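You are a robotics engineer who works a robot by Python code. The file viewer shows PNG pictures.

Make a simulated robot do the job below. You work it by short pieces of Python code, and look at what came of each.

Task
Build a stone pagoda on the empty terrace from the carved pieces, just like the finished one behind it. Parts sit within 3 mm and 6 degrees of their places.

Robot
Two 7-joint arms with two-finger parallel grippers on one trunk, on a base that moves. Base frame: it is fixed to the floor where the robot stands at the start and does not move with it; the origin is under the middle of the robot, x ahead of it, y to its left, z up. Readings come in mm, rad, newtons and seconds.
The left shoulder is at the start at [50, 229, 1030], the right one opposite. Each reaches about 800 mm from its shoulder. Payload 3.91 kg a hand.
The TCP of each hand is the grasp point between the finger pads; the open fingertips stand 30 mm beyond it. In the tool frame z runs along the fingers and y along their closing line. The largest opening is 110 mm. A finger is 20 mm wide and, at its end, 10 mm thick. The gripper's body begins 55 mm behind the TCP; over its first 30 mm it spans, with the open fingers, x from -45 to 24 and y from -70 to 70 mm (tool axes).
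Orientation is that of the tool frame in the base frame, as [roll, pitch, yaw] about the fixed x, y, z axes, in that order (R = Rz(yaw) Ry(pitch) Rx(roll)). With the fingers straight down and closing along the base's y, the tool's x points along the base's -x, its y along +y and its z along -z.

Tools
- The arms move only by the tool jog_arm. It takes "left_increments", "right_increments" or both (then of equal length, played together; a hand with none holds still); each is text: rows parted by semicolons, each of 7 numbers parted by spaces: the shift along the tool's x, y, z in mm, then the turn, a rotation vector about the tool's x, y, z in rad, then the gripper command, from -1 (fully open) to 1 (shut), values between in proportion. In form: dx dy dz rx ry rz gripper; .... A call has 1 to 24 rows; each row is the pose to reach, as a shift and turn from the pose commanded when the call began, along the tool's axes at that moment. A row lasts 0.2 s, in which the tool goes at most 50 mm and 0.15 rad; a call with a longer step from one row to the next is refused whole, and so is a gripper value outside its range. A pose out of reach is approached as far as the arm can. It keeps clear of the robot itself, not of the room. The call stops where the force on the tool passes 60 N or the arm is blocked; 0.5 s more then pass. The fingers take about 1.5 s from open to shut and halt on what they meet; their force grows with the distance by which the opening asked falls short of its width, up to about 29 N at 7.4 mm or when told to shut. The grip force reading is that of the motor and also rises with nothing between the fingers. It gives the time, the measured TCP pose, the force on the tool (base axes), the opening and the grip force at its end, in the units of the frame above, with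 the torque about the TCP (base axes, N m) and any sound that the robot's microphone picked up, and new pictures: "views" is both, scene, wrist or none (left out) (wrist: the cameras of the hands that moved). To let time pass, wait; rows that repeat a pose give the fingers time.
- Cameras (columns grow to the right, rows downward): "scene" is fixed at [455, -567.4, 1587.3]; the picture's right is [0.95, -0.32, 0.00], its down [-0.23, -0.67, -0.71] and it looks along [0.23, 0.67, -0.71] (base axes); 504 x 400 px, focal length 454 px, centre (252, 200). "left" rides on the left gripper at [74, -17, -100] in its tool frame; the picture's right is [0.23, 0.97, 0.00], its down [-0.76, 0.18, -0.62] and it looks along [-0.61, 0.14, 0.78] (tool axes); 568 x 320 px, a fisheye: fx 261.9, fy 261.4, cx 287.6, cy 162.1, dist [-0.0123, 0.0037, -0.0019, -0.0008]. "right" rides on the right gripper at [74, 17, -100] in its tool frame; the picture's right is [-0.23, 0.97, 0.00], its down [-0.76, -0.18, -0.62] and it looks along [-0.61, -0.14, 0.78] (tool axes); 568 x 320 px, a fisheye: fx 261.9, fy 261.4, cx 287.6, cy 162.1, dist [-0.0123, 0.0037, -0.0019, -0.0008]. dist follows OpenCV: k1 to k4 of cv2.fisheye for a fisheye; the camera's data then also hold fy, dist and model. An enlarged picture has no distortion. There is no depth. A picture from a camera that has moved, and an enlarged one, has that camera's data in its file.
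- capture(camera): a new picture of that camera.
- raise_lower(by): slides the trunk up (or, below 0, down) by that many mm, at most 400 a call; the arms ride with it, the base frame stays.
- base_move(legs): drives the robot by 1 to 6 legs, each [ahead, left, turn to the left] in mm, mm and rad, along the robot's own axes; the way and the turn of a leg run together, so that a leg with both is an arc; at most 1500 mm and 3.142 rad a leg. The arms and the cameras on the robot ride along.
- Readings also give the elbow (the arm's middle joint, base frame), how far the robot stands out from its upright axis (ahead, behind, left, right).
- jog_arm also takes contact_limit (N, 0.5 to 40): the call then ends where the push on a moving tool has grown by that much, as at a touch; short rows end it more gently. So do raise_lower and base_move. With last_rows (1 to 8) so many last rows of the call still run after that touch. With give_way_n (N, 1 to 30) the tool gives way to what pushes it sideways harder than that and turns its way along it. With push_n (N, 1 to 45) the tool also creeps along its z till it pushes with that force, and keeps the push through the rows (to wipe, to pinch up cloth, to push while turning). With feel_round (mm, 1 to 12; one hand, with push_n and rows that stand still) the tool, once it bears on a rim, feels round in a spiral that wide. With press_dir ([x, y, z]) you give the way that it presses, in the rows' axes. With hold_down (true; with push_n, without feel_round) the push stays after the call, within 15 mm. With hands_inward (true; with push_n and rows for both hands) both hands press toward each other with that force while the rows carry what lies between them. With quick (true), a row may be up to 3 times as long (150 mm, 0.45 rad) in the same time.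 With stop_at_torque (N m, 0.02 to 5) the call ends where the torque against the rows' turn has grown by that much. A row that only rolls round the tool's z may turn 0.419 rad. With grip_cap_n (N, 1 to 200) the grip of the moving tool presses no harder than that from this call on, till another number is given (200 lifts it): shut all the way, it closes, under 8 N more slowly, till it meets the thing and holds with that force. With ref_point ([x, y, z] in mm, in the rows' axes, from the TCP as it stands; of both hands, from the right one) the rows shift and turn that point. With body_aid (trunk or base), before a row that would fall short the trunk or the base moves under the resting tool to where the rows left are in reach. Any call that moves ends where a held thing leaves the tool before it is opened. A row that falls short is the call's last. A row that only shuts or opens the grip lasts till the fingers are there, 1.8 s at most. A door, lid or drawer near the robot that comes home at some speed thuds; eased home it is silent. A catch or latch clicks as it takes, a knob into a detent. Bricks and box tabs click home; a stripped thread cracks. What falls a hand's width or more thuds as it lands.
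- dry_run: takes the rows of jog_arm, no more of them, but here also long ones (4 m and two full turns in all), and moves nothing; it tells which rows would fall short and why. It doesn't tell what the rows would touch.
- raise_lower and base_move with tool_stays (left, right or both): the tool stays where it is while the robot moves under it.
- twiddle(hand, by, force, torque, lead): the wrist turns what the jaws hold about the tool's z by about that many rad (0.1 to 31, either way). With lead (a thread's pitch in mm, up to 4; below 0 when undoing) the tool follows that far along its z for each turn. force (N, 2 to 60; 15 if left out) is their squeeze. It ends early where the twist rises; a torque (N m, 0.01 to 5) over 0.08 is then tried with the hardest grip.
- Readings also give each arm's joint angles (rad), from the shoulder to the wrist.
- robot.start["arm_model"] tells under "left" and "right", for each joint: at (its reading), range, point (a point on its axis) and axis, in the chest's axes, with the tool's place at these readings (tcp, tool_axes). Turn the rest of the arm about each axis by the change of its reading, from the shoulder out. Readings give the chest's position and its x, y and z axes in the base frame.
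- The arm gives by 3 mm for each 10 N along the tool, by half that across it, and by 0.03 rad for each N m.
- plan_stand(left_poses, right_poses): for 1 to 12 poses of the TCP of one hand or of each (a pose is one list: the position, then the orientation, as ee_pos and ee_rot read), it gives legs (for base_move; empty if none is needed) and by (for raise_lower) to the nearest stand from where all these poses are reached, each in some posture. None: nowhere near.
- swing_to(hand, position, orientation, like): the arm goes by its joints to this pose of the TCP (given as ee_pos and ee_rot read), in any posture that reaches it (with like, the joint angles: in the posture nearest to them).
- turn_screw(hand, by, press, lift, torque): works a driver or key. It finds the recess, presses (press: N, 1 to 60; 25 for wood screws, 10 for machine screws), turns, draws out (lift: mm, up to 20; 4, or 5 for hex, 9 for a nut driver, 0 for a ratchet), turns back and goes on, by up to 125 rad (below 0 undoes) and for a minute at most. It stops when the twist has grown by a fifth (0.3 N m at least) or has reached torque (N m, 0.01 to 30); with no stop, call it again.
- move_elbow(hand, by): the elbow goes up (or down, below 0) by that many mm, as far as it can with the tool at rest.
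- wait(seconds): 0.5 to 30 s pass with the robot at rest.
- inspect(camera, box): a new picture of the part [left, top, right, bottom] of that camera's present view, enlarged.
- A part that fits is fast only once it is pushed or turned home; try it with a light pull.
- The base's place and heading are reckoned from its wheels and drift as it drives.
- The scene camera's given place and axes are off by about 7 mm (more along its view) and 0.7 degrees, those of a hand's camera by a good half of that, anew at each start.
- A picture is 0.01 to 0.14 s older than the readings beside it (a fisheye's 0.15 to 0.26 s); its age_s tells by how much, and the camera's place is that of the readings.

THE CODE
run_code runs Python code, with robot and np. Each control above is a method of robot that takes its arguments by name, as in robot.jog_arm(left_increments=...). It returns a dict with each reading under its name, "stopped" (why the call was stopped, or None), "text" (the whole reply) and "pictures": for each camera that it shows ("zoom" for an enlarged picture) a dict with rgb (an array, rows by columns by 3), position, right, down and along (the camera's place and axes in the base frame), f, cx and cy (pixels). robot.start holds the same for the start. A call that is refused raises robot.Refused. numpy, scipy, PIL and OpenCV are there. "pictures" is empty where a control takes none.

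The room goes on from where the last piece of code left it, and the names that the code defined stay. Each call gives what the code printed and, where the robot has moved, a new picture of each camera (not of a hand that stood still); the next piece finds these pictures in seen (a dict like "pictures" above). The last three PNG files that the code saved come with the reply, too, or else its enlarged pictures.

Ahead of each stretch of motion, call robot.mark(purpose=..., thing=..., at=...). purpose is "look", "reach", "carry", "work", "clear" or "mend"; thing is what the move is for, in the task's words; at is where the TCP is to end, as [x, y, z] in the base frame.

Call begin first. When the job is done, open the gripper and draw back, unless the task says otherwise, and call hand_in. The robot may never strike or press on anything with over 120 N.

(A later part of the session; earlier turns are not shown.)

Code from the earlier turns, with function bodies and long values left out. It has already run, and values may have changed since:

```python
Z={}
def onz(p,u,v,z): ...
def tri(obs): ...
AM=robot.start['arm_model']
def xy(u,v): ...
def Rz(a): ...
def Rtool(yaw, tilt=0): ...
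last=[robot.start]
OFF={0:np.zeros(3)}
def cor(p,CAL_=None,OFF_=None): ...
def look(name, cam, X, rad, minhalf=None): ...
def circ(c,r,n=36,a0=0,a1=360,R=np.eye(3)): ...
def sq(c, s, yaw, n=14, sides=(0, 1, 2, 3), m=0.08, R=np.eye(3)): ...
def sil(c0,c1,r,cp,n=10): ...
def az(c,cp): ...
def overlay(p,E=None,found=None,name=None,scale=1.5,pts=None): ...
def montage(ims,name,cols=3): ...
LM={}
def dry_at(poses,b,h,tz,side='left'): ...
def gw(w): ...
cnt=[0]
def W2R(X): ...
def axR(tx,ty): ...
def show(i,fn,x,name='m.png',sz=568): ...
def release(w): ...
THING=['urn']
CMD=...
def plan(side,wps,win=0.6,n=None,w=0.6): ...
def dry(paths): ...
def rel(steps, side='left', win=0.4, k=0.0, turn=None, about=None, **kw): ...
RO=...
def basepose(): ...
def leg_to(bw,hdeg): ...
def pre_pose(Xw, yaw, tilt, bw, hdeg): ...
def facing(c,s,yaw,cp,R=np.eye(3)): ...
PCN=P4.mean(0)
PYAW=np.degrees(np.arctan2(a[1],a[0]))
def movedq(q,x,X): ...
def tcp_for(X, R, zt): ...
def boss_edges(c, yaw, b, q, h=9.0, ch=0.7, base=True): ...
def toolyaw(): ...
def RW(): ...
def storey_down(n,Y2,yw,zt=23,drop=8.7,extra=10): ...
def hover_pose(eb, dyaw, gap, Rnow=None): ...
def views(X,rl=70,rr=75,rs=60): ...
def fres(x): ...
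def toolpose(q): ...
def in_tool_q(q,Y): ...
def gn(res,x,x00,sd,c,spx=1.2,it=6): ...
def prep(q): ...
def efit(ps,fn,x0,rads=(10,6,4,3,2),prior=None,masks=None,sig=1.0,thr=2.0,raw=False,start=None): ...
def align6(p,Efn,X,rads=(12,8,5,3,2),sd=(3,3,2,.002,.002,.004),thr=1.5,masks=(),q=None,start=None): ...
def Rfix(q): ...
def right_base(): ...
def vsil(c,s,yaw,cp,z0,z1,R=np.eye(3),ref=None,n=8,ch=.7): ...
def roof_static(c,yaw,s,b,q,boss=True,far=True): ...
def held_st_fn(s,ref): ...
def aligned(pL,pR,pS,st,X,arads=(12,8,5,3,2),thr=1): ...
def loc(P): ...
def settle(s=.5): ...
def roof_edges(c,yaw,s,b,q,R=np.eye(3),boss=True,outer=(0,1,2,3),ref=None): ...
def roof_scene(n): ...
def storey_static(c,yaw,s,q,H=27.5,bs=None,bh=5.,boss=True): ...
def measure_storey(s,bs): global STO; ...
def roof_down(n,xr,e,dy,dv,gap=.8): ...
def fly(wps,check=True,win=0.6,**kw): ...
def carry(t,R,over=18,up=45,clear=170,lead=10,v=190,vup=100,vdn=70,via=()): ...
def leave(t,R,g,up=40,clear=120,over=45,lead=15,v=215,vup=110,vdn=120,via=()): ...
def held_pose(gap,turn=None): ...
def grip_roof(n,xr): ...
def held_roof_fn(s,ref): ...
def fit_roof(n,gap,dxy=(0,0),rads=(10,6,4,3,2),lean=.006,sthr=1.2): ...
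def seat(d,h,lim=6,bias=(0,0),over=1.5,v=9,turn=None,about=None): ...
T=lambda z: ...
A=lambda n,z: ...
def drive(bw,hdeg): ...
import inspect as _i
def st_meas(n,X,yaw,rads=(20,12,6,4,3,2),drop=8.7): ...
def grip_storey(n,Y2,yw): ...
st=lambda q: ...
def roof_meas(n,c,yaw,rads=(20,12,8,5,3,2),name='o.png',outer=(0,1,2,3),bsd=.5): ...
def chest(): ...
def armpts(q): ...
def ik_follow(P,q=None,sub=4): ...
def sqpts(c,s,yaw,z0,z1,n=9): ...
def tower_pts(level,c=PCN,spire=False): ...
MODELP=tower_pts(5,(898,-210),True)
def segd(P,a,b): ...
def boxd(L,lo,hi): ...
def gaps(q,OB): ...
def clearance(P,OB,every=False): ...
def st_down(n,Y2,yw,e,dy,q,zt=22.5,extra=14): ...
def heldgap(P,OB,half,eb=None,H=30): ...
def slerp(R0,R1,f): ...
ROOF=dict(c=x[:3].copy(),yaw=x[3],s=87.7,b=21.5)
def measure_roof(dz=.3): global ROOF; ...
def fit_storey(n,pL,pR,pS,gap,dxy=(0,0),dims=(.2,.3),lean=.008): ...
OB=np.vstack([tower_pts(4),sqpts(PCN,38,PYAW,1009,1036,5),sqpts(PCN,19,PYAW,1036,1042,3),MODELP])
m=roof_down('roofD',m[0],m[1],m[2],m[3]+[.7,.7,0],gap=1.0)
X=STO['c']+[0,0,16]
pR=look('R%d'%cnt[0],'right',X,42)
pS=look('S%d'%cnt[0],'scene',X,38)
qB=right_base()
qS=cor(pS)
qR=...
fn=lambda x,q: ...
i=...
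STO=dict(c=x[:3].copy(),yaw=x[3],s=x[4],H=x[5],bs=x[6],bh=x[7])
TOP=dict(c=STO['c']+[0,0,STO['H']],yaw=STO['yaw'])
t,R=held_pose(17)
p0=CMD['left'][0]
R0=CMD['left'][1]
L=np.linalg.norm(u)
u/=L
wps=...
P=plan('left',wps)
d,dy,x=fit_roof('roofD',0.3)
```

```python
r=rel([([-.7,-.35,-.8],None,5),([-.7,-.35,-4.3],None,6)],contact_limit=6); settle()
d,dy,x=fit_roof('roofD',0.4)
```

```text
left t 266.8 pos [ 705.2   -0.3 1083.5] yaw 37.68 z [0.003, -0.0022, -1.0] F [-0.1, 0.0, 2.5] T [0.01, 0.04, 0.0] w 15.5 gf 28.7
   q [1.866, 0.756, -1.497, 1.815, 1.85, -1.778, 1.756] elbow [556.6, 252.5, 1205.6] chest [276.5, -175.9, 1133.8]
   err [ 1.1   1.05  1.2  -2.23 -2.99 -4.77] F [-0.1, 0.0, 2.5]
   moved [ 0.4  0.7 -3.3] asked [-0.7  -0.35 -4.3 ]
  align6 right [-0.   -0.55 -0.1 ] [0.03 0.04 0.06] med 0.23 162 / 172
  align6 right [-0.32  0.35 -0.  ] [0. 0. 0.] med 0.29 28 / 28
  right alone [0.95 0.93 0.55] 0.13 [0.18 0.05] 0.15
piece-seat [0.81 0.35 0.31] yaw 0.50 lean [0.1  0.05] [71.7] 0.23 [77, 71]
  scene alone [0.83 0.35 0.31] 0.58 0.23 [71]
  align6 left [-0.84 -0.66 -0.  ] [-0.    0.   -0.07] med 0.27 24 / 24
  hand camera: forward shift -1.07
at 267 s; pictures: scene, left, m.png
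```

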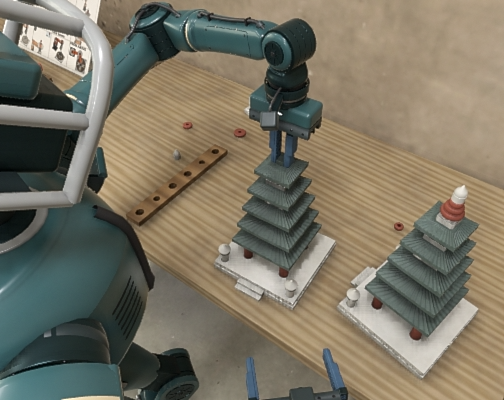

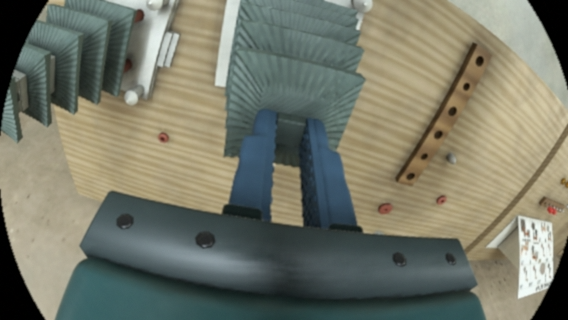

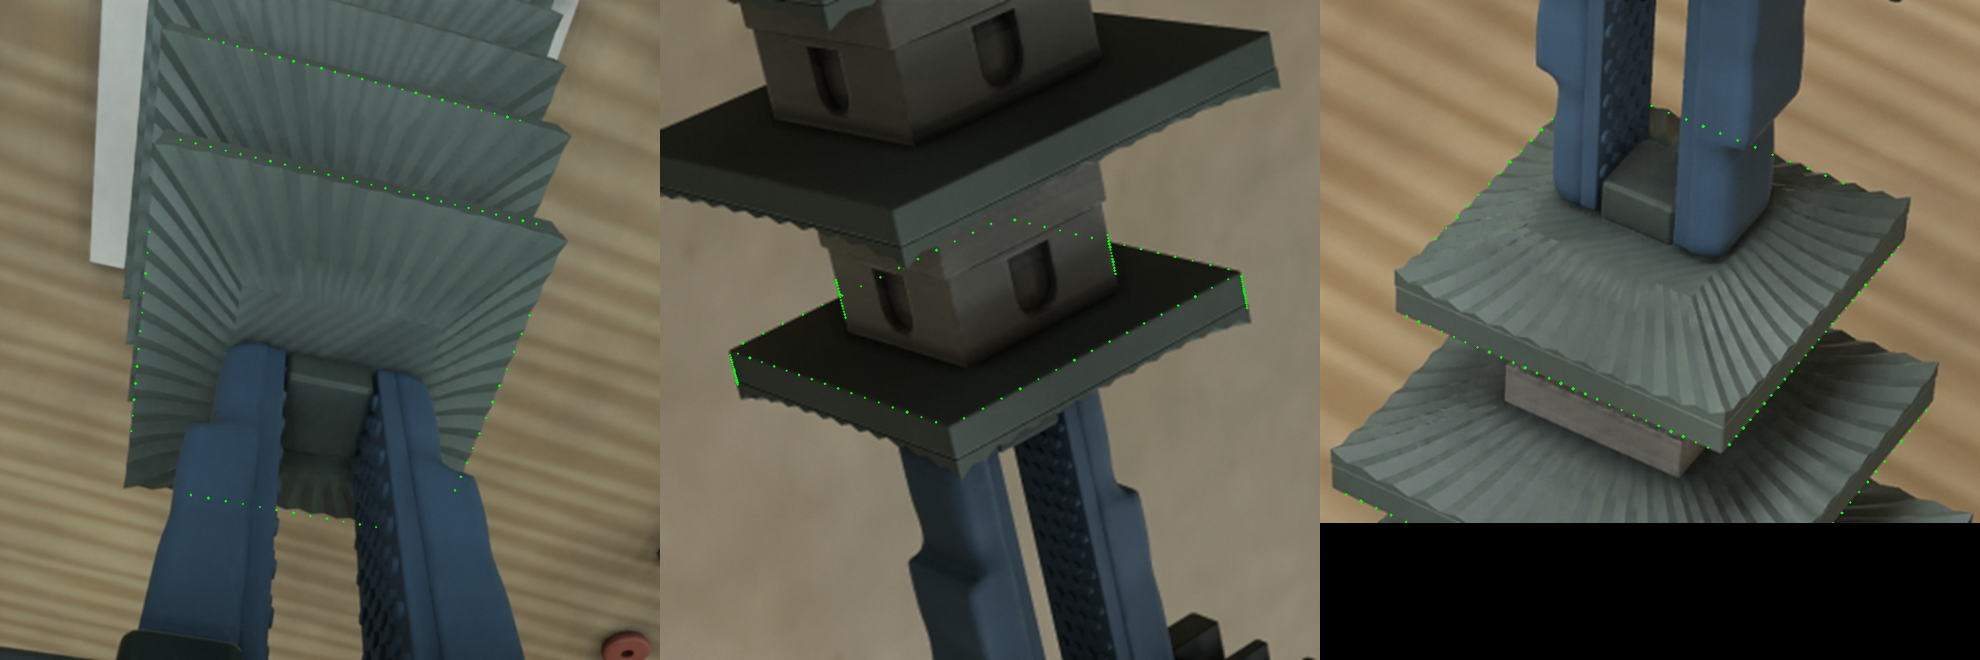

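```python
ROOFC=ROOF; ROOF=dict(c=x[:3].copy(),yaw=x[3],s=71.7,b=15.6); print(ROOF)
pS_,pL_=Z['spire_S'],Z['spire_L']
def spire_fn(ref,base=True,rod=(20,52)):
    def fn(x,q):
        c=np.array(x[:3]); cp=q['position']; f=facing(ref[:3],30,ref[3],cp); E=[]
        if base: E+=[sq(c,x[4],x[3],12,f,m=.15),sq(c+[0,0,x[5]],x[4],x[3],12,f,m=.15)]
        E.append(sil(c+[0,0,rod[0]],c+[0,0,rod[1]],x[6]/2,cp,10)); return np.vstack(E)
    return fn
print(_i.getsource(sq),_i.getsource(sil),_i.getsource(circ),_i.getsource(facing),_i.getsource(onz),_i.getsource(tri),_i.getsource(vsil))
k=pS_['rgb'].shape[1]/660.; q=cor(pS_)
for name,px in(('L',(208,394)),('F1',(295,459)),('F2',(326,462)),('R',(446,410))): print(name,onz(q,np.array(px)*k,781.))
```

```text
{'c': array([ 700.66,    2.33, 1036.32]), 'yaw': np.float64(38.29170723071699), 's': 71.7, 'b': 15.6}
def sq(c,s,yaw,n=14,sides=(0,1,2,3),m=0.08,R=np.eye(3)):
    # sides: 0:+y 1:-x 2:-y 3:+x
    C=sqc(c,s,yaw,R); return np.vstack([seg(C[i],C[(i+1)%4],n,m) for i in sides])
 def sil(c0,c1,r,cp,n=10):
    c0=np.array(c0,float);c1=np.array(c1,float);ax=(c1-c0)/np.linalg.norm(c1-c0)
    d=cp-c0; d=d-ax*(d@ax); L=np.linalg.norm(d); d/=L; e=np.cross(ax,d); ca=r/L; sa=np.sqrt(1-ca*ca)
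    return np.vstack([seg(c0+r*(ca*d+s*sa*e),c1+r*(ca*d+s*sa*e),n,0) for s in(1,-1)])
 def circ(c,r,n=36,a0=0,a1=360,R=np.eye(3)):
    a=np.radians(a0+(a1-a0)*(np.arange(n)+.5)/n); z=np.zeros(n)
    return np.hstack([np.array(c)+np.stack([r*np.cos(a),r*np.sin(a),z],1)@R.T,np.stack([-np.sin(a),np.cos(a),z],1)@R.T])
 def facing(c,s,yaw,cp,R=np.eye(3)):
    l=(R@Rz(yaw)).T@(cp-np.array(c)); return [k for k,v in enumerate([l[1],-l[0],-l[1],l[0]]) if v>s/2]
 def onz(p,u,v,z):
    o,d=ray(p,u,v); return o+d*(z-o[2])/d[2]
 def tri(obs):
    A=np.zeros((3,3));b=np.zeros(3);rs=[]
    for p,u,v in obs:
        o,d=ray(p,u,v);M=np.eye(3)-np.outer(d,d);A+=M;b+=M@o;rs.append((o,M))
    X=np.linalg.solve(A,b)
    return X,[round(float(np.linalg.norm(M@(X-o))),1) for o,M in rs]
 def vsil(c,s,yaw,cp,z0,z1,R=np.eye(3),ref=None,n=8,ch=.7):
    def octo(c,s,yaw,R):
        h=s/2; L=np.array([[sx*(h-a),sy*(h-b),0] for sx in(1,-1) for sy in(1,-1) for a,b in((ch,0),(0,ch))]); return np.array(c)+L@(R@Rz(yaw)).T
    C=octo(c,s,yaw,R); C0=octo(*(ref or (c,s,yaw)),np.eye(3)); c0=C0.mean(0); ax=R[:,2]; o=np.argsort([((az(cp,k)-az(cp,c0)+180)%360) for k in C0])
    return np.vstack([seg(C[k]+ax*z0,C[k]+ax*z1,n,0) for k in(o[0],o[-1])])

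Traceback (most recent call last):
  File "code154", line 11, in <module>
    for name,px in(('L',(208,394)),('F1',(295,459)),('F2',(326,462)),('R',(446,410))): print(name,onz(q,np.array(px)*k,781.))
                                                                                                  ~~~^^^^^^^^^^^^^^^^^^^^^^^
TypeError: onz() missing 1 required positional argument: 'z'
at 267 s; pictures: none, as the robot has not moved
```

```python
P_=[onz(q,px[0]*k,px[1]*k,781.) for px in((208,394),(295,459),(326,462),(446,410))]; print(np.array(P_))
print(np.degrees(np.arctan2(*(P_[1]-P_[0])[1::-1])),np.degrees(np.arctan2(*(P_[3]-P_[2])[1::-1])))
c0=(P_[0]+P_[3])/2; print(c0)
x0=[822.5,539.5,781,np.degrees(np.arctan2(*(P_[3]-P_[2])[1::-1])),29,10,7.5]
fn=spire_fn(np.array(x0))
qS=cor(pS_); 
x,i=efit([qS],fn,x0,rads=(25,15,8,5,3,2),prior=[5,5,.01,5,2,2,1],raw=True,thr=1); print(x,i['med'],i['n'])
im1=overlay(qS,fn(x,qS)); qL=cor(pL_)
y,i=efit([qL],fn,x,rads=(25,15,8,5,3,2),prior=[3,3,2,5,.3,2,1],raw=True,thr=1); print(y,i['med'],i['n'])
montage([im1,overlay(qL,fn(y,qL))],'o.png'); SP=x.copy()
```

```text
[[805.98 549.74 781.  ]
 [813.49 528.39 781.  ]
 [817.88 526.06 781.  ]
 [840.51 533.44 781.  ]]
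-70.6184299769838 18.068693719296252
[823.25 541.59 781.  ]
[822.9  540.05 781.    19.04  25.39  12.64   8.1 ] 0.41 [60]
[824.95 540.17 781.78  18.3   25.39  11.87   7.91] 0.19 [62]
at 267 s; pictures: o.png
```

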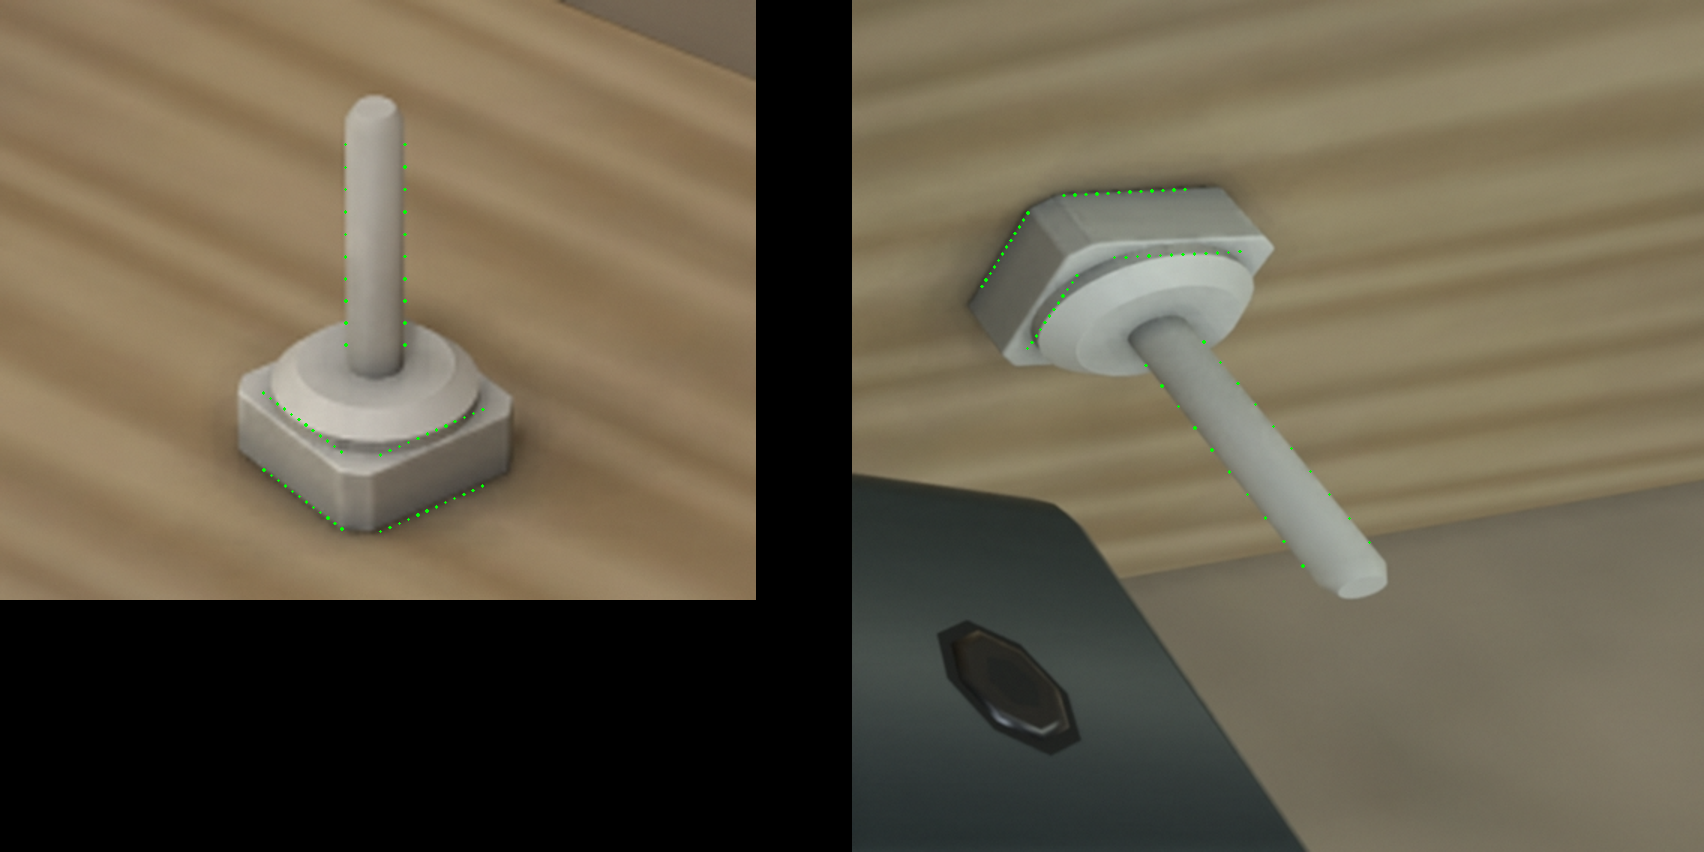

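```python
def spire_fn(ref,base=True,rod=(22,50),top=True):
    def fn(x,q):
        c=np.array(x[:3]); cp=q['position']; f=facing(ref[:3],28,ref[3],cp); E=[]
        if base: E+=[sq(c,x[4],x[3],12,f,m=.15),sq(c+[0,0,x[5]],x[4],x[3],12,f,m=.15),vsil(c,x[4],x[3],cp,1.5,8,ref=(ref[:3],28,ref[3]),ch=3)]
        E.append(sil(c+[0,0,rod[0]],c+[0,0,rod[1]],x[6]/2,cp,10))
        if top: E.append(circ(c+[0,0,x[7]],x[8]/2,16))
        return np.vstack(E)
    return fn
x0=[823.2,541.5,781,18.7,28,10,7.6,56,5.2]; fn=spire_fn(np.array(x0))
x,i=efit([qS],fn,x0,rads=(8,5,3,2),prior=[5,5,.01,5,2,2,1,2,1],raw=True,thr=1); print(x,i['med'],i['n'])
im1=overlay(qS,fn(x,qS))
y,i=efit([qL],fn,x+[1.5,0,.5,0,0,0,0,0,0],rads=(12,8,5,3,2),prior=[3,3,2,5,.1,.3,.3,2,1],raw=True,thr=1); print(y,i['med'],i['n'])
montage([im1,overlay(qL,fn(y,qL))],'o.png'); SP=x.copy()
def cap_fn(x,q):
    c=np.array(x[:3]); cp=q['position']; a=az(c,cp)
    return np.vstack([sil(c+[0,0,1.5],c+[0,0,x[4]-1.5],x[3]/2,cp,8),circ(c,x[3]/2,14,a-75,a+75),circ(c+[0,0,x[4]],x[3]/2,14,a-75,a+75)])
ims=[]
for nm in('cap_S','cap_L'):
    q=cor(Z[nm]); x,i=efit([q],cap_fn,[565.5,403.5,781,19,11],rads=(25,15,8,5,3,2),prior=[5,5,.01,1,1],raw=True,thr=1); print(nm,x,i['med'],i['n']); ims.append(overlay(q,cap_fn(x,q)))
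montage(ims,'r.png')
```

```text
[824.01 543.76 781.    18.51  29.49   8.79   8.07  55.32   5.63] 0.26 [100]
[825.41 541.14 782.94  18.35  29.55   8.85   7.84  55.12   5.58] 0.24 [99]
cap_S [565.67 402.13 781.    18.82  12.8 ] 0.31 [43]
cap_L [566.39 402.93 781.    18.88  12.52] 0.25 [42]
at 267 s; pictures: o.png, r.png
```

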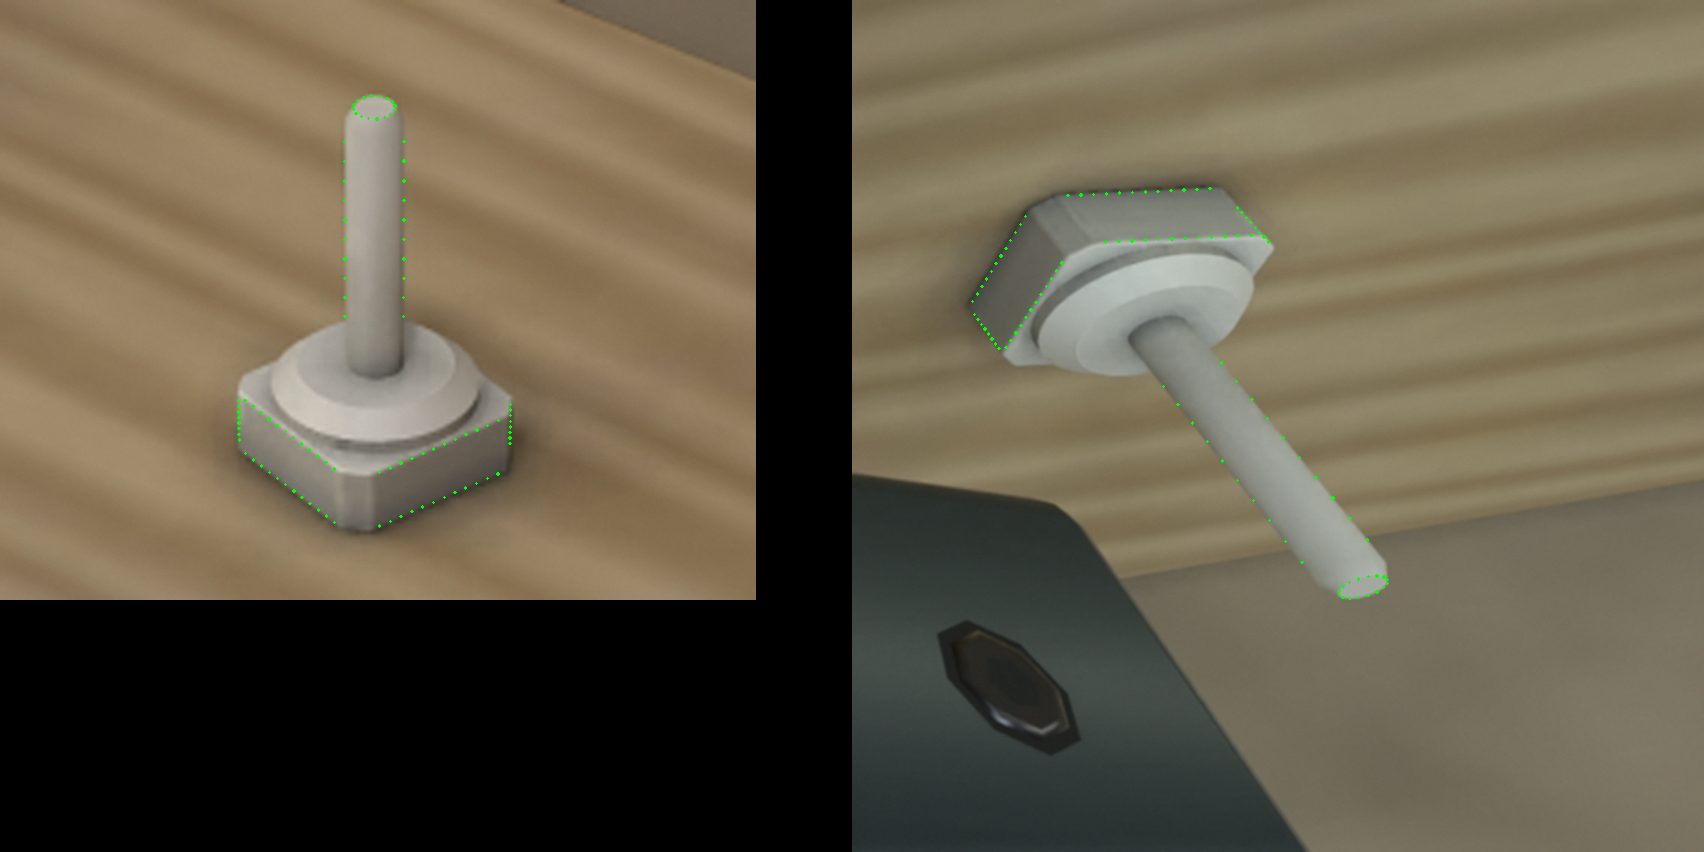

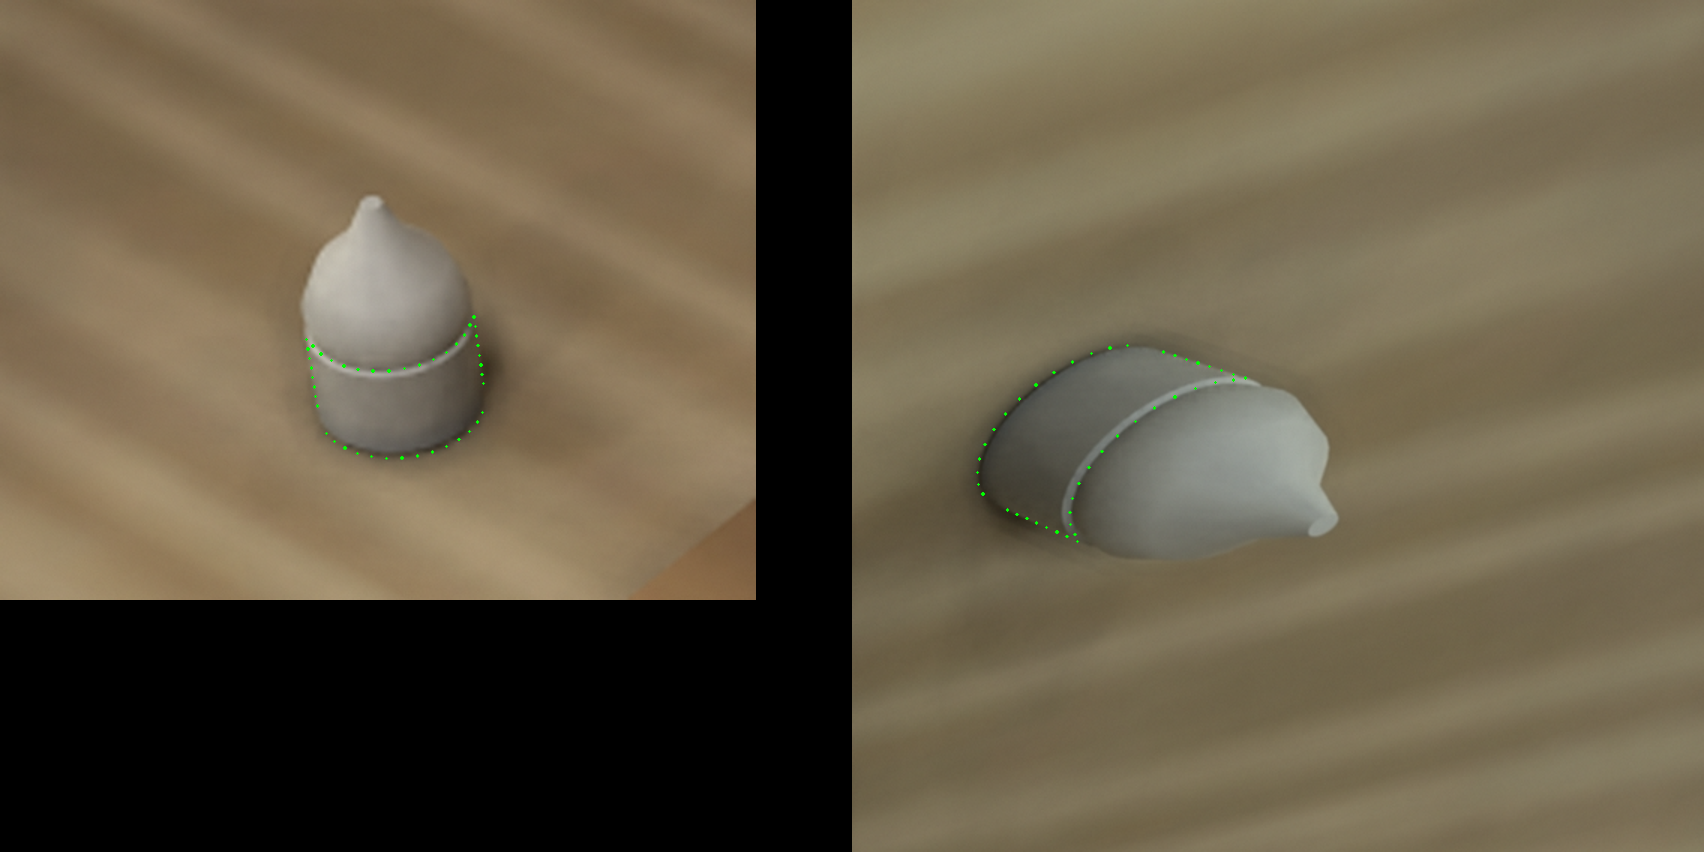

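```python
SP=np.array([824.5,543,781,18.5,29.4,8.8,7.9,55.2,5.6]); LM['cap']=np.array([566,402.5,781.])
CH=[None]
def chest():
    if CH[0] is not None: return CH[0]
    r=last[0]; return np.array(r['chest position']),np.array(r['chest axes']).T
OBT=np.vstack([tower_pts(5),sqpts(PCN,30,PYAW,1054,1091,3),sqpts(PCN,8,PYAW,1091,1110,2),MODELP])
rg=np.array(AM['left']['range'])
def ringpose(X,yaw,tilt,h=1.2,ex=None):
    # ring centre X (bottom centre); lowest fingertip corner h above the bottom
    R=Rtool(yaw,tilt); t=np.radians(tilt); ex=min(3.,tilt/6) if ex is None else ex
    tip=np.array(X,float)+[0,0,h+(10-ex)*np.sin(t)]; return tip-R[:,2]*28.5-R[:,0]*ex,R
def evalstand(u,v,h,tz=1135,verbose=False,items=None):
    b=xy(u,v); CH[0]=(np.array([b[0],b[1],tz])-[OFF[3][0],OFF[3][1],0],Rz(h)); out={}
    q0=np.array([1.866,0.756,-1.497,1.815,1.85,-1.778,1.756])
    for name,X,yaw,tilt in items:
        p,R=ringpose(X,yaw,tilt); p=W2R(p); top,Rt=ringpose(PCN*[1,1,0]+[0,0,1122],20,tilt); top=W2R(top)
        q=ik_follow([(top,Rt,0)]*3,q0)[-1]; s0=np.linalg.norm(armpts(q)[0]-top); qt=q.copy()
        mid=np.array([p[0],p[1],1100.]); f=lambda a,b,n:[a+(b-a)*k/n for k in range(1,n+1)]
        P=[(a,slerp(Rt,R,(k+1)/8),0) for k,a in enumerate(f(top,(top+mid)/2+[0,0,10],4)+f((top+mid)/2+[0,0,10],(mid+p)/2,4))]+[(a,R,0) for a in f((mid+p)/2,p,5)]
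        Q=ik_follow(P,q,sub=2); g=np.array([gaps(q,OBT) for q in Q[4:]]).min(0); s1=np.linalg.norm(armpts(Q[-1])[0]-p)
        out[name]=(round(s0),round(s1),g[:5].round(0).tolist(),'top',qt[[1,3,5]].round(2).tolist(),'pick',Q[-1][[1,3,5]].round(2).tolist())
    CH[0]=None; return out
import time; t0=time.time()
for (u,v,h) in((170,-240,-15),(170,-200,-15),(170,-200,-30),(170,-240,-30)):
    o=evalstand(u,v,h,items=[('ringS',[1000.2,-11.5,781],-12,tl) for tl in(15,)]+[('ringS25',[1000.2,-11.5,781],-12,25),('spire',[824.5,543,796],45,15),('ringL',[758.8,447.3,781],35,10)])
    print(u,v,h); [print('   ',k,w) for k,w in o.items()]
print(time.time()-t0,last[0].get('stands out'),[k for k in last[0] if 'stand' in k])
```

```text
170 -240 -15
    ringS (0, 0, [34.0, 16.0, 79.0, 52.0, 67.0], 'top', [0.84, 2.03, -1.93], 'pick', [0.39, 0.66, -1.08])
    ringS25 (0, 0, [79.0, 40.0, 69.0, 48.0, 44.0], 'top', [0.81, 2.13, -1.94], 'pick', [0.54, 0.97, -0.91])
    spire (0, 0, [244.0, 297.0, 256.0, 236.0, 206.0], 'top', [0.84, 2.03, -1.93], 'pick', [1.38, 0.79, -0.95])
    ringL (0, 0, [248.0, 259.0, 206.0, 177.0, 179.0], 'top', [0.85, 1.98, -1.93], 'pick', [1.65, 1.42, -1.0])
170 -200 -15
    ringS (0, 6, [2.0, -35.0, 77.0, 50.0, 66.0], 'top', [0.72, 1.91, -1.91], 'pick', [0.1, 0.16, -1.08])
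    ringS25 (0, 0, [62.0, 21.0, 69.0, 48.0, 44.0], 'top', [0.7, 2.01, -1.92], 'pick', [0.36, 0.7, -0.91])
    spire (0, 0, [277.0, 297.0, 256.0, 236.0, 206.0], 'top', [0.72, 1.91, -1.91], 'pick', [1.34, 0.84, -0.97])
    ringL (0, 0, [280.0, 259.0, 206.0, 177.0, 179.0], 'top', [0.73, 1.86, -1.91], 'pick', [1.57, 1.44, -1.0])
170 -200 -30
    ringS (0, 0, [67.0, 52.0, 79.0, 52.0, 67.0], 'top', [1.06, 2.11, -2.01], 'pick', [0.77, 0.93, -1.04])
    ringS25 (0, 0, [97.0, 61.0, 69.0, 48.0, 44.0], 'top', [1.03, 2.21, -2.01], 'pick', [0.87, 1.16, -0.84])
    spire (0, 0, [223.0, 291.0, 256.0, 237.0, 205.0], 'top', [1.06, 2.11, -2.01], 'pick', [1.84, 0.95, -1.08])
    ringL (0, 0, [223.0, 260.0, 203.0, 177.0, 172.0], 'top', [1.08, 2.06, -2.01], 'pick', [2.13, 1.51, -1.26])
170 -240 -30
    ringS (1, 0, [74.0, 67.0, 79.0, 52.0, 67.0], 'top', [1.17, 2.21, -2.01], 'pick', [0.91, 1.13, -0.98])
    ringS25 (1, 0, [96.0, 68.0, 69.0, 48.0, 44.0], 'top', [1.13, 2.31, -2.01], 'pick', [0.98, 1.33, -0.79])
    spire (1, 0, [191.0, 283.0, 257.0, 238.0, 205.0], 'top', [1.17, 2.21, -2.01], 'pick', [1.89, 0.87, -1.11])
    ringL (1, 0, [192.0, 259.0, 204.0, 180.0, 171.0], 'top', [1.19, 2.17, -2.01], 'pick', [2.22, 1.47, -1.31])
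2.4654011726379395 [482.0, 295.0, 489.0, 589.0] ['stands out']
at 267 s; pictures: none, as the robot has not moved
```

```python
for (u,v,h) in((170,-240,-15),(170,-260,-15),(170,-280,-15),(168,-255,-20)):
    o=evalstand(u,v,h,items=[('ringS18',[1000.2,-11.5,781],-12,18),('ringS22',[1000.2,-11.5,781],-12,22),('spire',[824.5,543,796],45,18)])
    print(u,v,h); [print('   ',k,w) for k,w in o.items()]
    b=xy(u,v); TP=PCN*[1,1,0]+[0,0,1128]
    for nm,X,yaw,tl,yt in(('spire',[824.5,543,796],45,18,45+19.5),('spire',[824.5,543,796],18.5,22,38),('ringL',[758.8,447.3,781],20,10,10),('ringM',[624.4,530.8,781],30,10,10),('ringS',[1000.2,-11.5,781],-12,20,-5),('cap',[566,402.5,783],20,5,10)):
        pk=ringpose(X,yaw,tl); tp=ringpose(TP if nm!='spire' else TP-[0,0,25],yt,tl); mid=((pk[0]+tp[0])/2*[1,1,0]+[0,0,1100],pk[1])
        print('     ',nm,yaw,tl,dry_at([tp,mid,pk,mid,tp],b,h,1135)[:230])
```

```text
170 -240 -15
    ringS18 (0, 0, [50.0, 26.0, 76.0, 50.0, 60.0], 'top', [0.83, 2.06, -1.93], 'pick', [0.44, 0.77, -1.03])
    ringS22 (0, 0, [68.0, 35.0, 72.0, 49.0, 51.0], 'top', [0.82, 2.1, -1.94], 'pick', [0.5, 0.89, -0.96])
    spire (0, 0, [246.0, 290.0, 252.0, 233.0, 201.0], 'top', [0.83, 2.06, -1.93], 'pick', [1.42, 0.88, -0.89])
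      spire 45 18 every row is in reach
      spire 18.5 22 every row is in reach
      ringL 20 10 every row is in reach
      ringM 30 10 left hand would fall short: row 2, 3, 4 (row 2: joint 6 at its end (1 is at the shoulder); short by 63.0 mm and 0.07 rad; another posture of the arm reaches the last pose; with body_aid the robot looks for a place from which the r
      ringS -12 20 every row is in reach
      cap 20 5 left hand would fall short: row 2, 3, 5 (row 2: joint 6 at its end (1 is at the shoulder); short by 20.0 mm and 0.017 rad; another posture of the arm reaches the last pose; with body_aid the robot looks for a place from which the 
170 -260 -15
    ringS18 (0, 0, [59.0, 36.0, 76.0, 50.0, 60.0], 'top', [0.89, 2.12, -1.95], 'pick', [0.53, 0.9, -1.03])
    ringS22 (0, 0, [75.0, 43.0, 72.0, 49.0, 51.0], 'top', [0.88, 2.16, -1.95], 'pick', [0.58, 1.0, -0.96])
    spire (0, 0, [229.0, 289.0, 252.0, 233.0, 201.0], 'top', [0.89, 2.12, -1.95], 'pick', [1.43, 0.85, -0.87])
      spire 45 18 every row is in reach
      spire 18.5 22 every row is in reach
      ringL 20 10 every row is in reach
      ringM 30 10 left hand would fall short: row 2, 3, 4, 5 (row 2: joint 1, 6 at its end (1 is at the shoulder); short by 86.0 mm and 0.105 rad; another posture of the arm reaches the last pose; with body_aid the robot looks for a place from whic
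      ringS -12 20 every row is in reach
      cap 20 5 left hand would fall short: row 2, 3, 4 (row 2: joint 1, 6 at its end (1 is at the shoulder); short by 41.0 mm and 0.035 rad; another posture of the arm reaches the last pose; with body_aid the robot looks for a place from which t
170 -280 -15
    ringS18 (0, 0, [65.0, 44.0, 76.0, 50.0, 60.0], 'top', [0.95, 2.17, -1.96], 'pick', [0.61, 1.01, -1.03])
    ringS22 (0, 0, [78.0, 48.0, 72.0, 49.0, 51.0], 'top', [0.94, 2.21, -1.97], 'pick', [0.66, 1.1, -0.96])
    spire (0, 0, [213.0, 288.0, 252.0, 233.0, 201.0], 'top', [0.95, 2.17, -1.96], 'pick', [1.44, 0.81, -0.86])
      spire 45 18 every row is in reach
      spire 18.5 22 every row is in reach
      ringL 20 10 every row is in reach
      ringM 30 10 left hand would fall short: row 2, 3, 4, 5 (row 2: joint 1, 6 at its end (1 is at the shoulder); short by 110.0 mm and 0.14 rad; another posture of the arm reaches the last pose; with body_aid the robot looks for a place from whic
      ringS -12 20 every row is in reach
      cap 20 5 left hand would fall short: row 2, 3, 4 (row 2: joint 1, 6 at its end (1 is at the shoulder); short by 63.0 mm and 0.052 rad; another posture of the arm reaches the last pose; with body_aid the robot looks for a place from which t
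168 -255 -20
    ringS18 (0, 0, [69.0, 48.0, 76.0, 50.0, 60.0], 'top', [0.98, 2.16, -1.99], 'pick', [0.68, 1.01, -1.02])
    ringS22 (0, 0, [82.0, 52.0, 72.0, 49.0, 51.0], 'top', [0.97, 2.2, -2.0], 'pick', [0.72, 1.1, -0.95])
    spire (0, 0, [216.0, 287.0, 252.0, 233.0, 201.0], 'top', [0.98, 2.16, -1.99], 'pick', [1.56, 0.88, -0.86])
      spire 45 18 left hand would fall short: row 2, 3, 4 (row 2: joint 1, 6 at its end (1 is at the shoulder); short by 78.0 mm and 0.087 rad; another posture of the arm reaches the last pose; with body_aid the robot looks for a place from which t
      spire 18.5 22 every row is in reach
      ringL 20 10 left hand would fall short: row 2, 3, 5 (row 2: joint 6 at its end (1 is at the shoulder); short by 54.0 mm and 0.035 rad; another posture of the arm reaches the last pose; with body_aid the robot looks for a place from which the 
      ringM 30 10 left hand would fall short: row 2, 3, 4, 5 (row 2: joint 1, 6 at its end (1 is at the shoulder); short by 129.0 mm and 0.175 rad; another posture of the arm reaches the last pose; with body_aid the robot looks for a place from whi
      ringS -12 20 every row is in reach
      cap 20 5 left hand would fall short: row 2, 3, 4, 5 (row 2: joint 1, 6 at its end (1 is at the shoulder); short by 78.0 mm and 0.07 rad; another posture of the arm reaches the last pose; with body_aid the robot looks for a place from which
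at 267 s; pictures: scene
```

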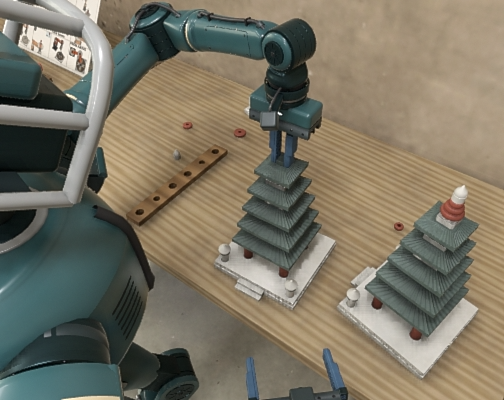

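```python
B4=xy(170,-255); H4=-15
SH4=np.array([B4[0],B4[1],0])+Rz(H4)@np.array([50,229,0]); print(B4,SH4)
def arc_pts(pk,tp,sh,bulge=40,n=6,zf=lambda f:f):
    a0,a1=[np.arctan2(*(p-sh)[1::-1]) for p in(pk,tp)]; r0,r1=[np.linalg.norm((p-sh)[:2]) for p in(pk,tp)]; out=[]
    for k in range(1,n):
        f=k/n; a=a0+(a1-a0)*f; r=r0+(r1-r0)*f+bulge*np.sin(np.pi*f); out.append((np.array([sh[0]+r*np.cos(a),sh[1]+r*np.sin(a),pk[2]+(tp[2]-pk[2])*zf(f)]),f))
    return out
TP=PCN*[1,1,0]+[0,0,1132]
for nm,X,yaw,tl,yt,bg in(('spire',[824.5,543,796],18.5,20,38,0),('ringL',[758.8,447.3,781],25,12,5,20),('ringM',[624.4,530.8,781],35,12,5,20),('ringM',[624.4,530.8,781],35,18,5,20),('ringS',[1000.2,-11.5,781],-12,20,5,0),('cap',[566,402.5,783],35,12,5,50),('cap',[566,402.5,783],35,18,5,50)):
    pk=ringpose(X,yaw,tl); tp=ringpose(TP if nm!='spire' else TP-[0,0,30],yt,tl)
    A=[(p,slerp(pk[1],tp[1],f)) for p,f in arc_pts(pk[0]+[0,0,45],tp[0],SH4,bg,6,lambda f:min(1,f*1.35))]
    L=[tp]+A[::-1]+[(pk[0]+[0,0,45],pk[1]),pk,(pk[0]+[0,0,45],pk[1])]+A+[tp,(tp[0]-[0,0,55],tp[1])]
    print(nm,yaw,tl,dry_at(L,B4,H4,1135)[:200])
```

```text
[ 285.52 -111.38] [393.08  96.88   0.  ]
spire 18.5 20 every row is in reach
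ringL 25 12 every row is in reach
ringM 35 12 every row is in reach
ringM 35 18 every row is in reach
ringS -12 20 every row is in reach
cap 35 12 every row is in reach
cap 35 18 every row is in reach
at 267 s; pictures: scene
```

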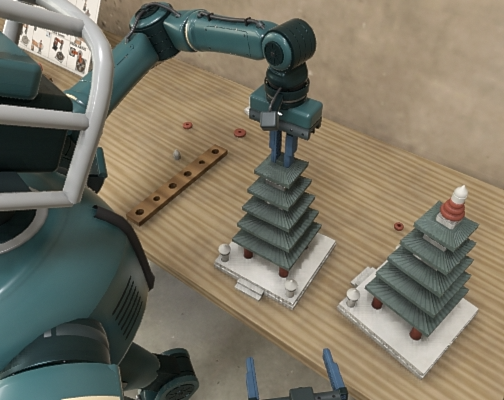

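```python
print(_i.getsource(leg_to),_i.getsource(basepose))
RS=Rtool(18.5,20); GP=SP[:3]+[0,0,34]; tS=W2R(tcp_for(GP,RS,18)); hv=tS+[0,0,58]
pp,Rp=pre_pose(hv,18.5,20,B4,H4); print(tS,pp)
p0=CMD['left'][0]; R0=CMD['left'][1]; sh=np.array([326,53,0.])
A=arc_pts(p0+[0,0,26],pp,sh,10,5,lambda f:max(0,(f-.15)/.85))
wps=[(p0+[0,0,26],None,None,100)]+[(p,slerp(R0,Rp,f),gw(36),215) for p,f in A]+[(pp,Rp,None,200)]
P=plan('left',wps); OB=np.vstack([tower_pts(5),MODELP]); clearance(P,OB); print([(p-p0).round(1).tolist() for p,_,_ in P[:5]]); print(heldgap(P,OB,30,eb=np.array([0,0,30.]))); print(dry({'left':P}))
```

```text
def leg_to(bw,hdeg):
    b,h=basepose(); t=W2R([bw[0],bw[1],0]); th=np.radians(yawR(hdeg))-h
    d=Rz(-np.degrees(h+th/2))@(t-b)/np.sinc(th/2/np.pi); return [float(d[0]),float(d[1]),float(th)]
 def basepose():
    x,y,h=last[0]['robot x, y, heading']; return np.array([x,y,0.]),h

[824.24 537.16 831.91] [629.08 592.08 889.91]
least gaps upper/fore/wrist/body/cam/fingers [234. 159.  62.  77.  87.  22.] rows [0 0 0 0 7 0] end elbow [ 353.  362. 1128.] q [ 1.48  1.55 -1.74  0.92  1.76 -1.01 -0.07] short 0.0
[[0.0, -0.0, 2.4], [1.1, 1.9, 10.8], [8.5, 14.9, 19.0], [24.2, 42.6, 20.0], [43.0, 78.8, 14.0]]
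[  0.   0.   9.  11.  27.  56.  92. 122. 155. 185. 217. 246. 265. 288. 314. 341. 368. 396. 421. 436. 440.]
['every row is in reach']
at 267 s; pictures: scene
```

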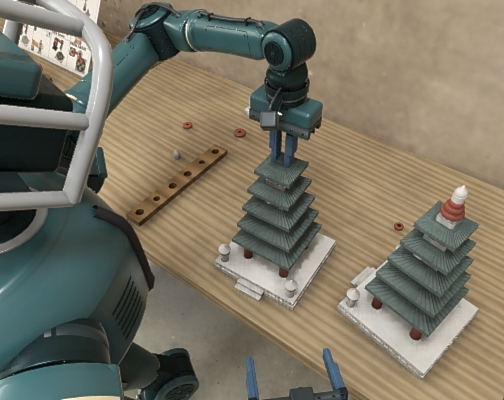

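```python
pp,Rp=pre_pose(tcp_for(GP,RS,18)+[0,0,58],18.5,20,B4,H4)
A=arc_pts(p0+[0,0,34],pp,sh,10,5,lambda f:max(0,(f-.15)/.85))
wps=[(p0+[0,0,32],None,None,100)]+[(p,slerp(R0,Rp,f),gw(36),215) for p,f in A]+[(pp,Rp,None,200)]
release(31)
THING[0]='spire'
robot.mark(purpose='reach',thing=THING[0],at=tS.tolist())
fly(wps)
measure_roof()
r=drive(B4,H4)
qB=right_base()
```

```text
left t 268.7 pos [ 705.1   -0.3 1083.5] yaw 37.68 z [0.003, -0.0022, -1.0] F [0.2, 0.0, 0.0] T [0.03, -0.01, 0.01] w 31.6 gf 0.1
   q [1.868, 0.756, -1.497, 1.815, 1.85, -1.78, 1.756] elbow [556.6, 252.5, 1205.6] chest [276.7, -175.9, 1133.7]
22 rows; every row is in reach
left t 273.5 pos [627.7 595.9 890. ] yaw 33.40 z [0.2869, 0.1844, -0.94] F [0.0, -0.2, 0.3] T [0.01, -0.03, 0.02] w 35.7 gf 0.0
   q [1.339, 1.539, -1.606, 0.883, 1.778, -1.014, -0.103] elbow [356.2, 360.2, 1127.2] chest [276.7, -175.9, 1134.2]
   err [ 5.02  1.53  0.09 -4.19 -1.5  -3.66] F [0.0, -0.2, 0.3]
  align6 right [ 0.04 -0.51 -0.15] [0.02 0.04 0.06] med 0.21 160 / 172
roof [   0.16    0.01 1036.37] yaw 0.03 lean [ 0.07 -0.01] 71.69867668270247 0.48 [74, 105]
leg [2.148095230492384, 62.453089991279164, -0.2679173379129822]
None
left t 276.0 pos [829.4 537.6 889.4] yaw 18.28 z [0.3251, 0.1031, -0.94] F [-1.1, 0.4, -0.5] T [-0.03, 0.01, -0.03] w 35.7 gf 0.2
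   q [1.339, 1.539, -1.606, 0.885, 1.775, -1.014, -0.101] elbow [505.4, 382.1, 1127.1] chest [287.9, -114.3, 1135.3]
right t 276.0 pos [ 572.7 -325.6  908.7] yaw 62.72 z [0.4419, 0.8589, -0.2588] F [0.6, -0.2, -0.1] T [-0.01, 0.0, 0.01] w 109.9 gf 0.1
   q [1.616, 1.26, -2.327, 2.21, -2.806, -0.394, -2.48] elbow [301.2, -659.5, 1126.6] chest [287.9, -114.3, 1135.3]
[287.1, -115.7, -0.271]
  align6 right [-0.52 -1.45  1.66] [0.03 0.02 0.02] med 0.22 170 / 172
at 276 s; pictures: scene, right, left, m.png
```

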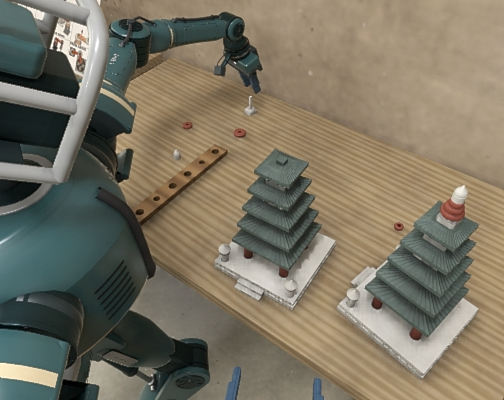

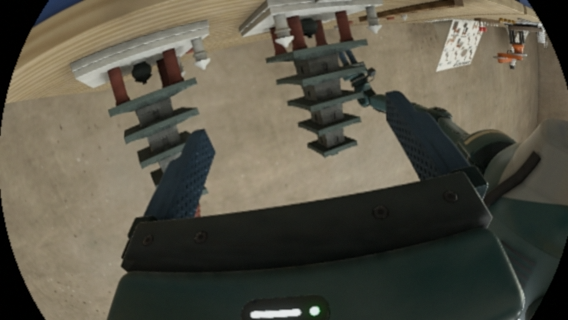

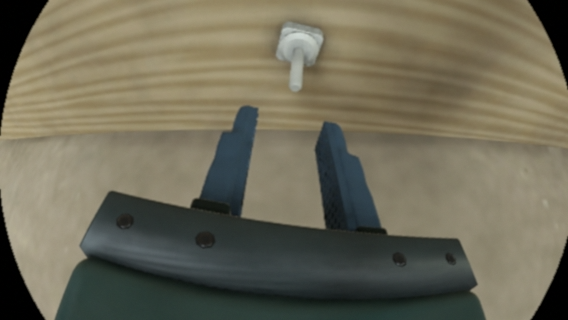

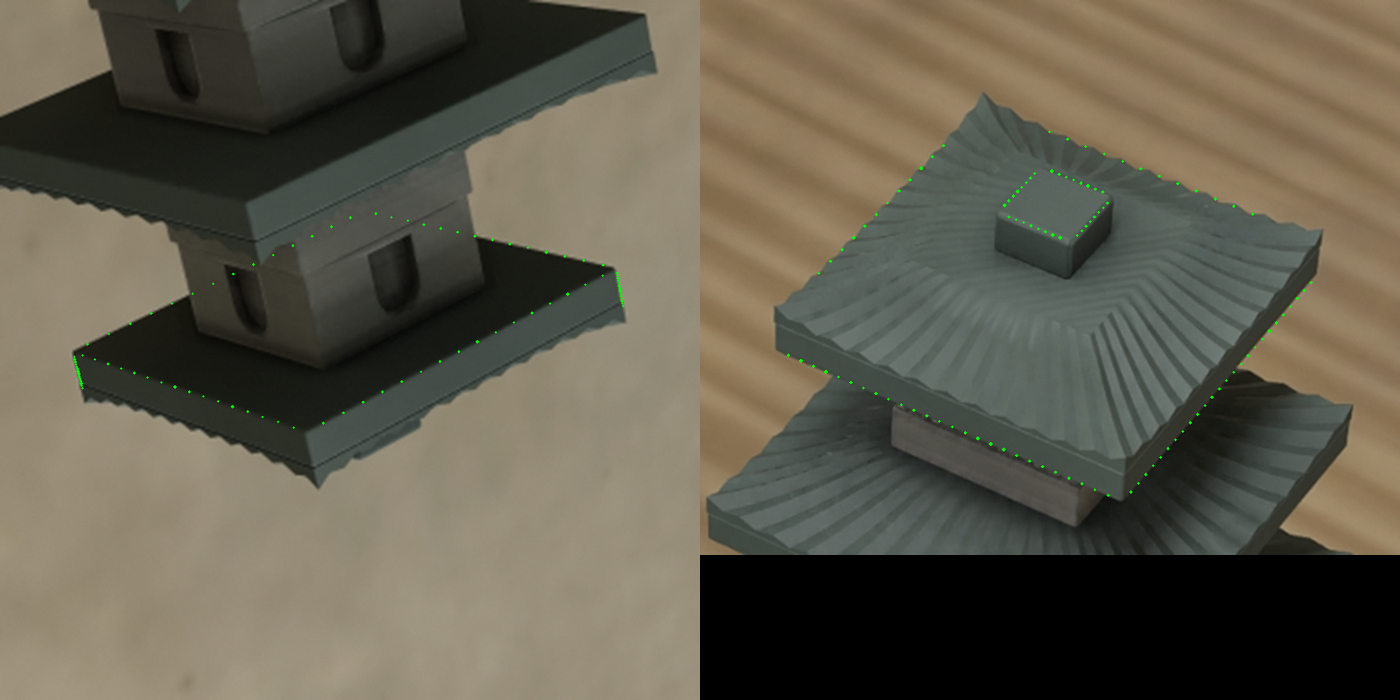

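```python
OFF[4][:2]+=[-.55,-.95]
def spire_fn(ref,base=True,rod=(22,50),top=True,disc=False):
    def fn(x,q):
        c=np.array(x[:3]); cp=q['position']; R=axR(x[9],x[10]); ax=R[:,2]; f=facing(ref[:3],29,ref[3],cp); E=[]
        if base: E+=[sq(c,x[4],x[3],12,f,m=.15,R=R),sq(c+ax*x[5],x[4],x[3],12,f,m=.15,R=R)]
        if base and q['cam']=='left': E.append(sq(c+ax*x[5],x[4],x[3],10,[k for k in(0,2) if k not in f],m=.15,R=R))
        elif base: E.append(vsil(c,x[4],x[3],cp,1.5,8,R=R,ref=(ref[:3],28,ref[3]),ch=3))
        if rod: E.append(sil(c+ax*rod[0],c+ax*rod[1],x[6]/2,cp,10))
        if top: E.append(circ(c+ax*x[7],x[8]/2,16,R=R))
        return np.vstack(E)
    return fn
def spire_meas(x0,rads=(20,12,8,5,3,2),dims=.3,**kw):
    cnt[0]+=1; p=look('M%d'%cnt[0],'left',x0[:3]+[0,0,25],36); fn=spire_fn(x0,**kw)
    x,i=efit(p,fn,x0,rads=rads,prior=[6,6,3,2,dims*.3,dims,dims,dims,dims,1e-3,1e-3],thr=1); i['ims'][0].save('o.png'); q=cor(p)
    tp,R=toolpose(q); ty=np.degrees(np.arctan2(-R[0,1],R[1,1])); e=in_tool_q(q,x[:3]+[0,0,34]); dy=(x[3]-ty+45)%90-45
    print('spire',x,i['med'],i['n'],'grip point in tool',e,'yaw-tool %.2f'%dy); return x,e,dy,q
m=spire_meas(np.r_[SP,0,0])
```

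```text
spire [824.8  541.18 783.47  18.18  29.47   9.     7.87  54.85   5.54  -0.    -0.  ] 0.19 [93] grip point in tool [24.14  0.81 68.19] yaw-tool -0.25
at 276 s; pictures: o.png
```

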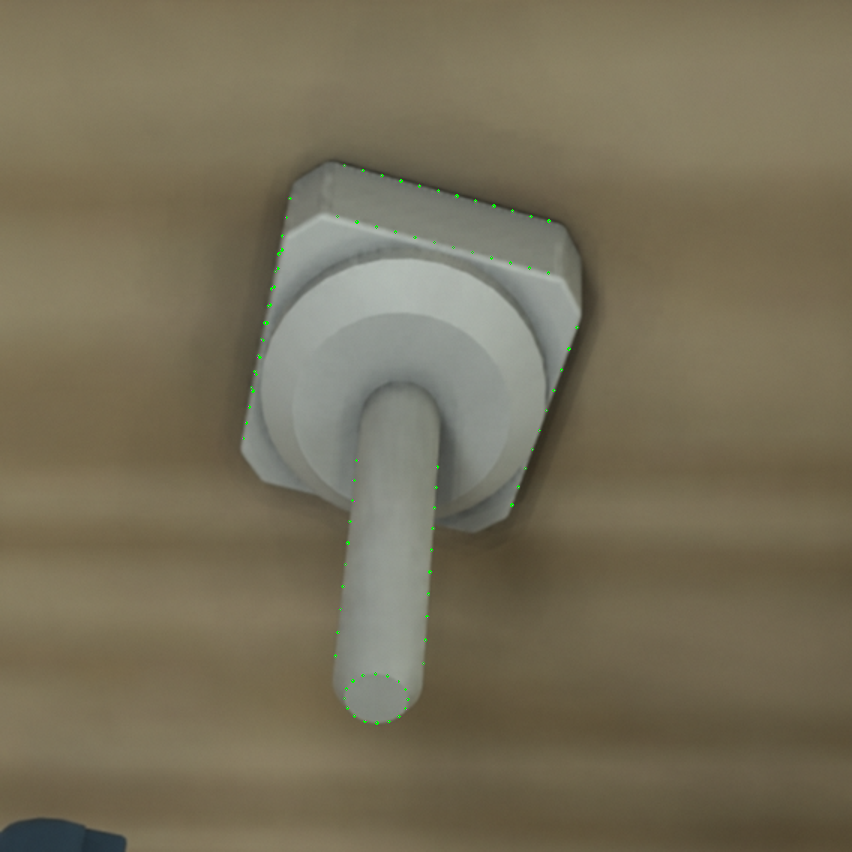

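```python
x,e,dy,q=m; tp,R=toolpose(q); d=R@(e-[0,0,18])+[0,0,-.7]; print(d)
r=rel([(d*[1,1,.45],gw(24),60),(d,None,55)],quiet=True); settle()
m=spire_meas(x,rads=(12,8,5,3,2),rod=(17,24),top=False)
```

```text
[ -5.34  -1.25 -56.12]
   err [ 1.35 -0.37 -0.78 -2.09 -0.75 -3.66] F [0.1, -0.5, 1.0]
   moved [ -4.   -1.6 -56.9] asked [ -5.35  -1.23 -56.12]
spire [824.13 540.78 782.46  18.39  29.44   9.78   7.92  54.85   5.54  -0.     0.  ] 0.34 [76] grip point in tool [ 0.01  0.36 18.48] yaw-tool -0.06
at 278 s; pictures: scene, left, o.png
```

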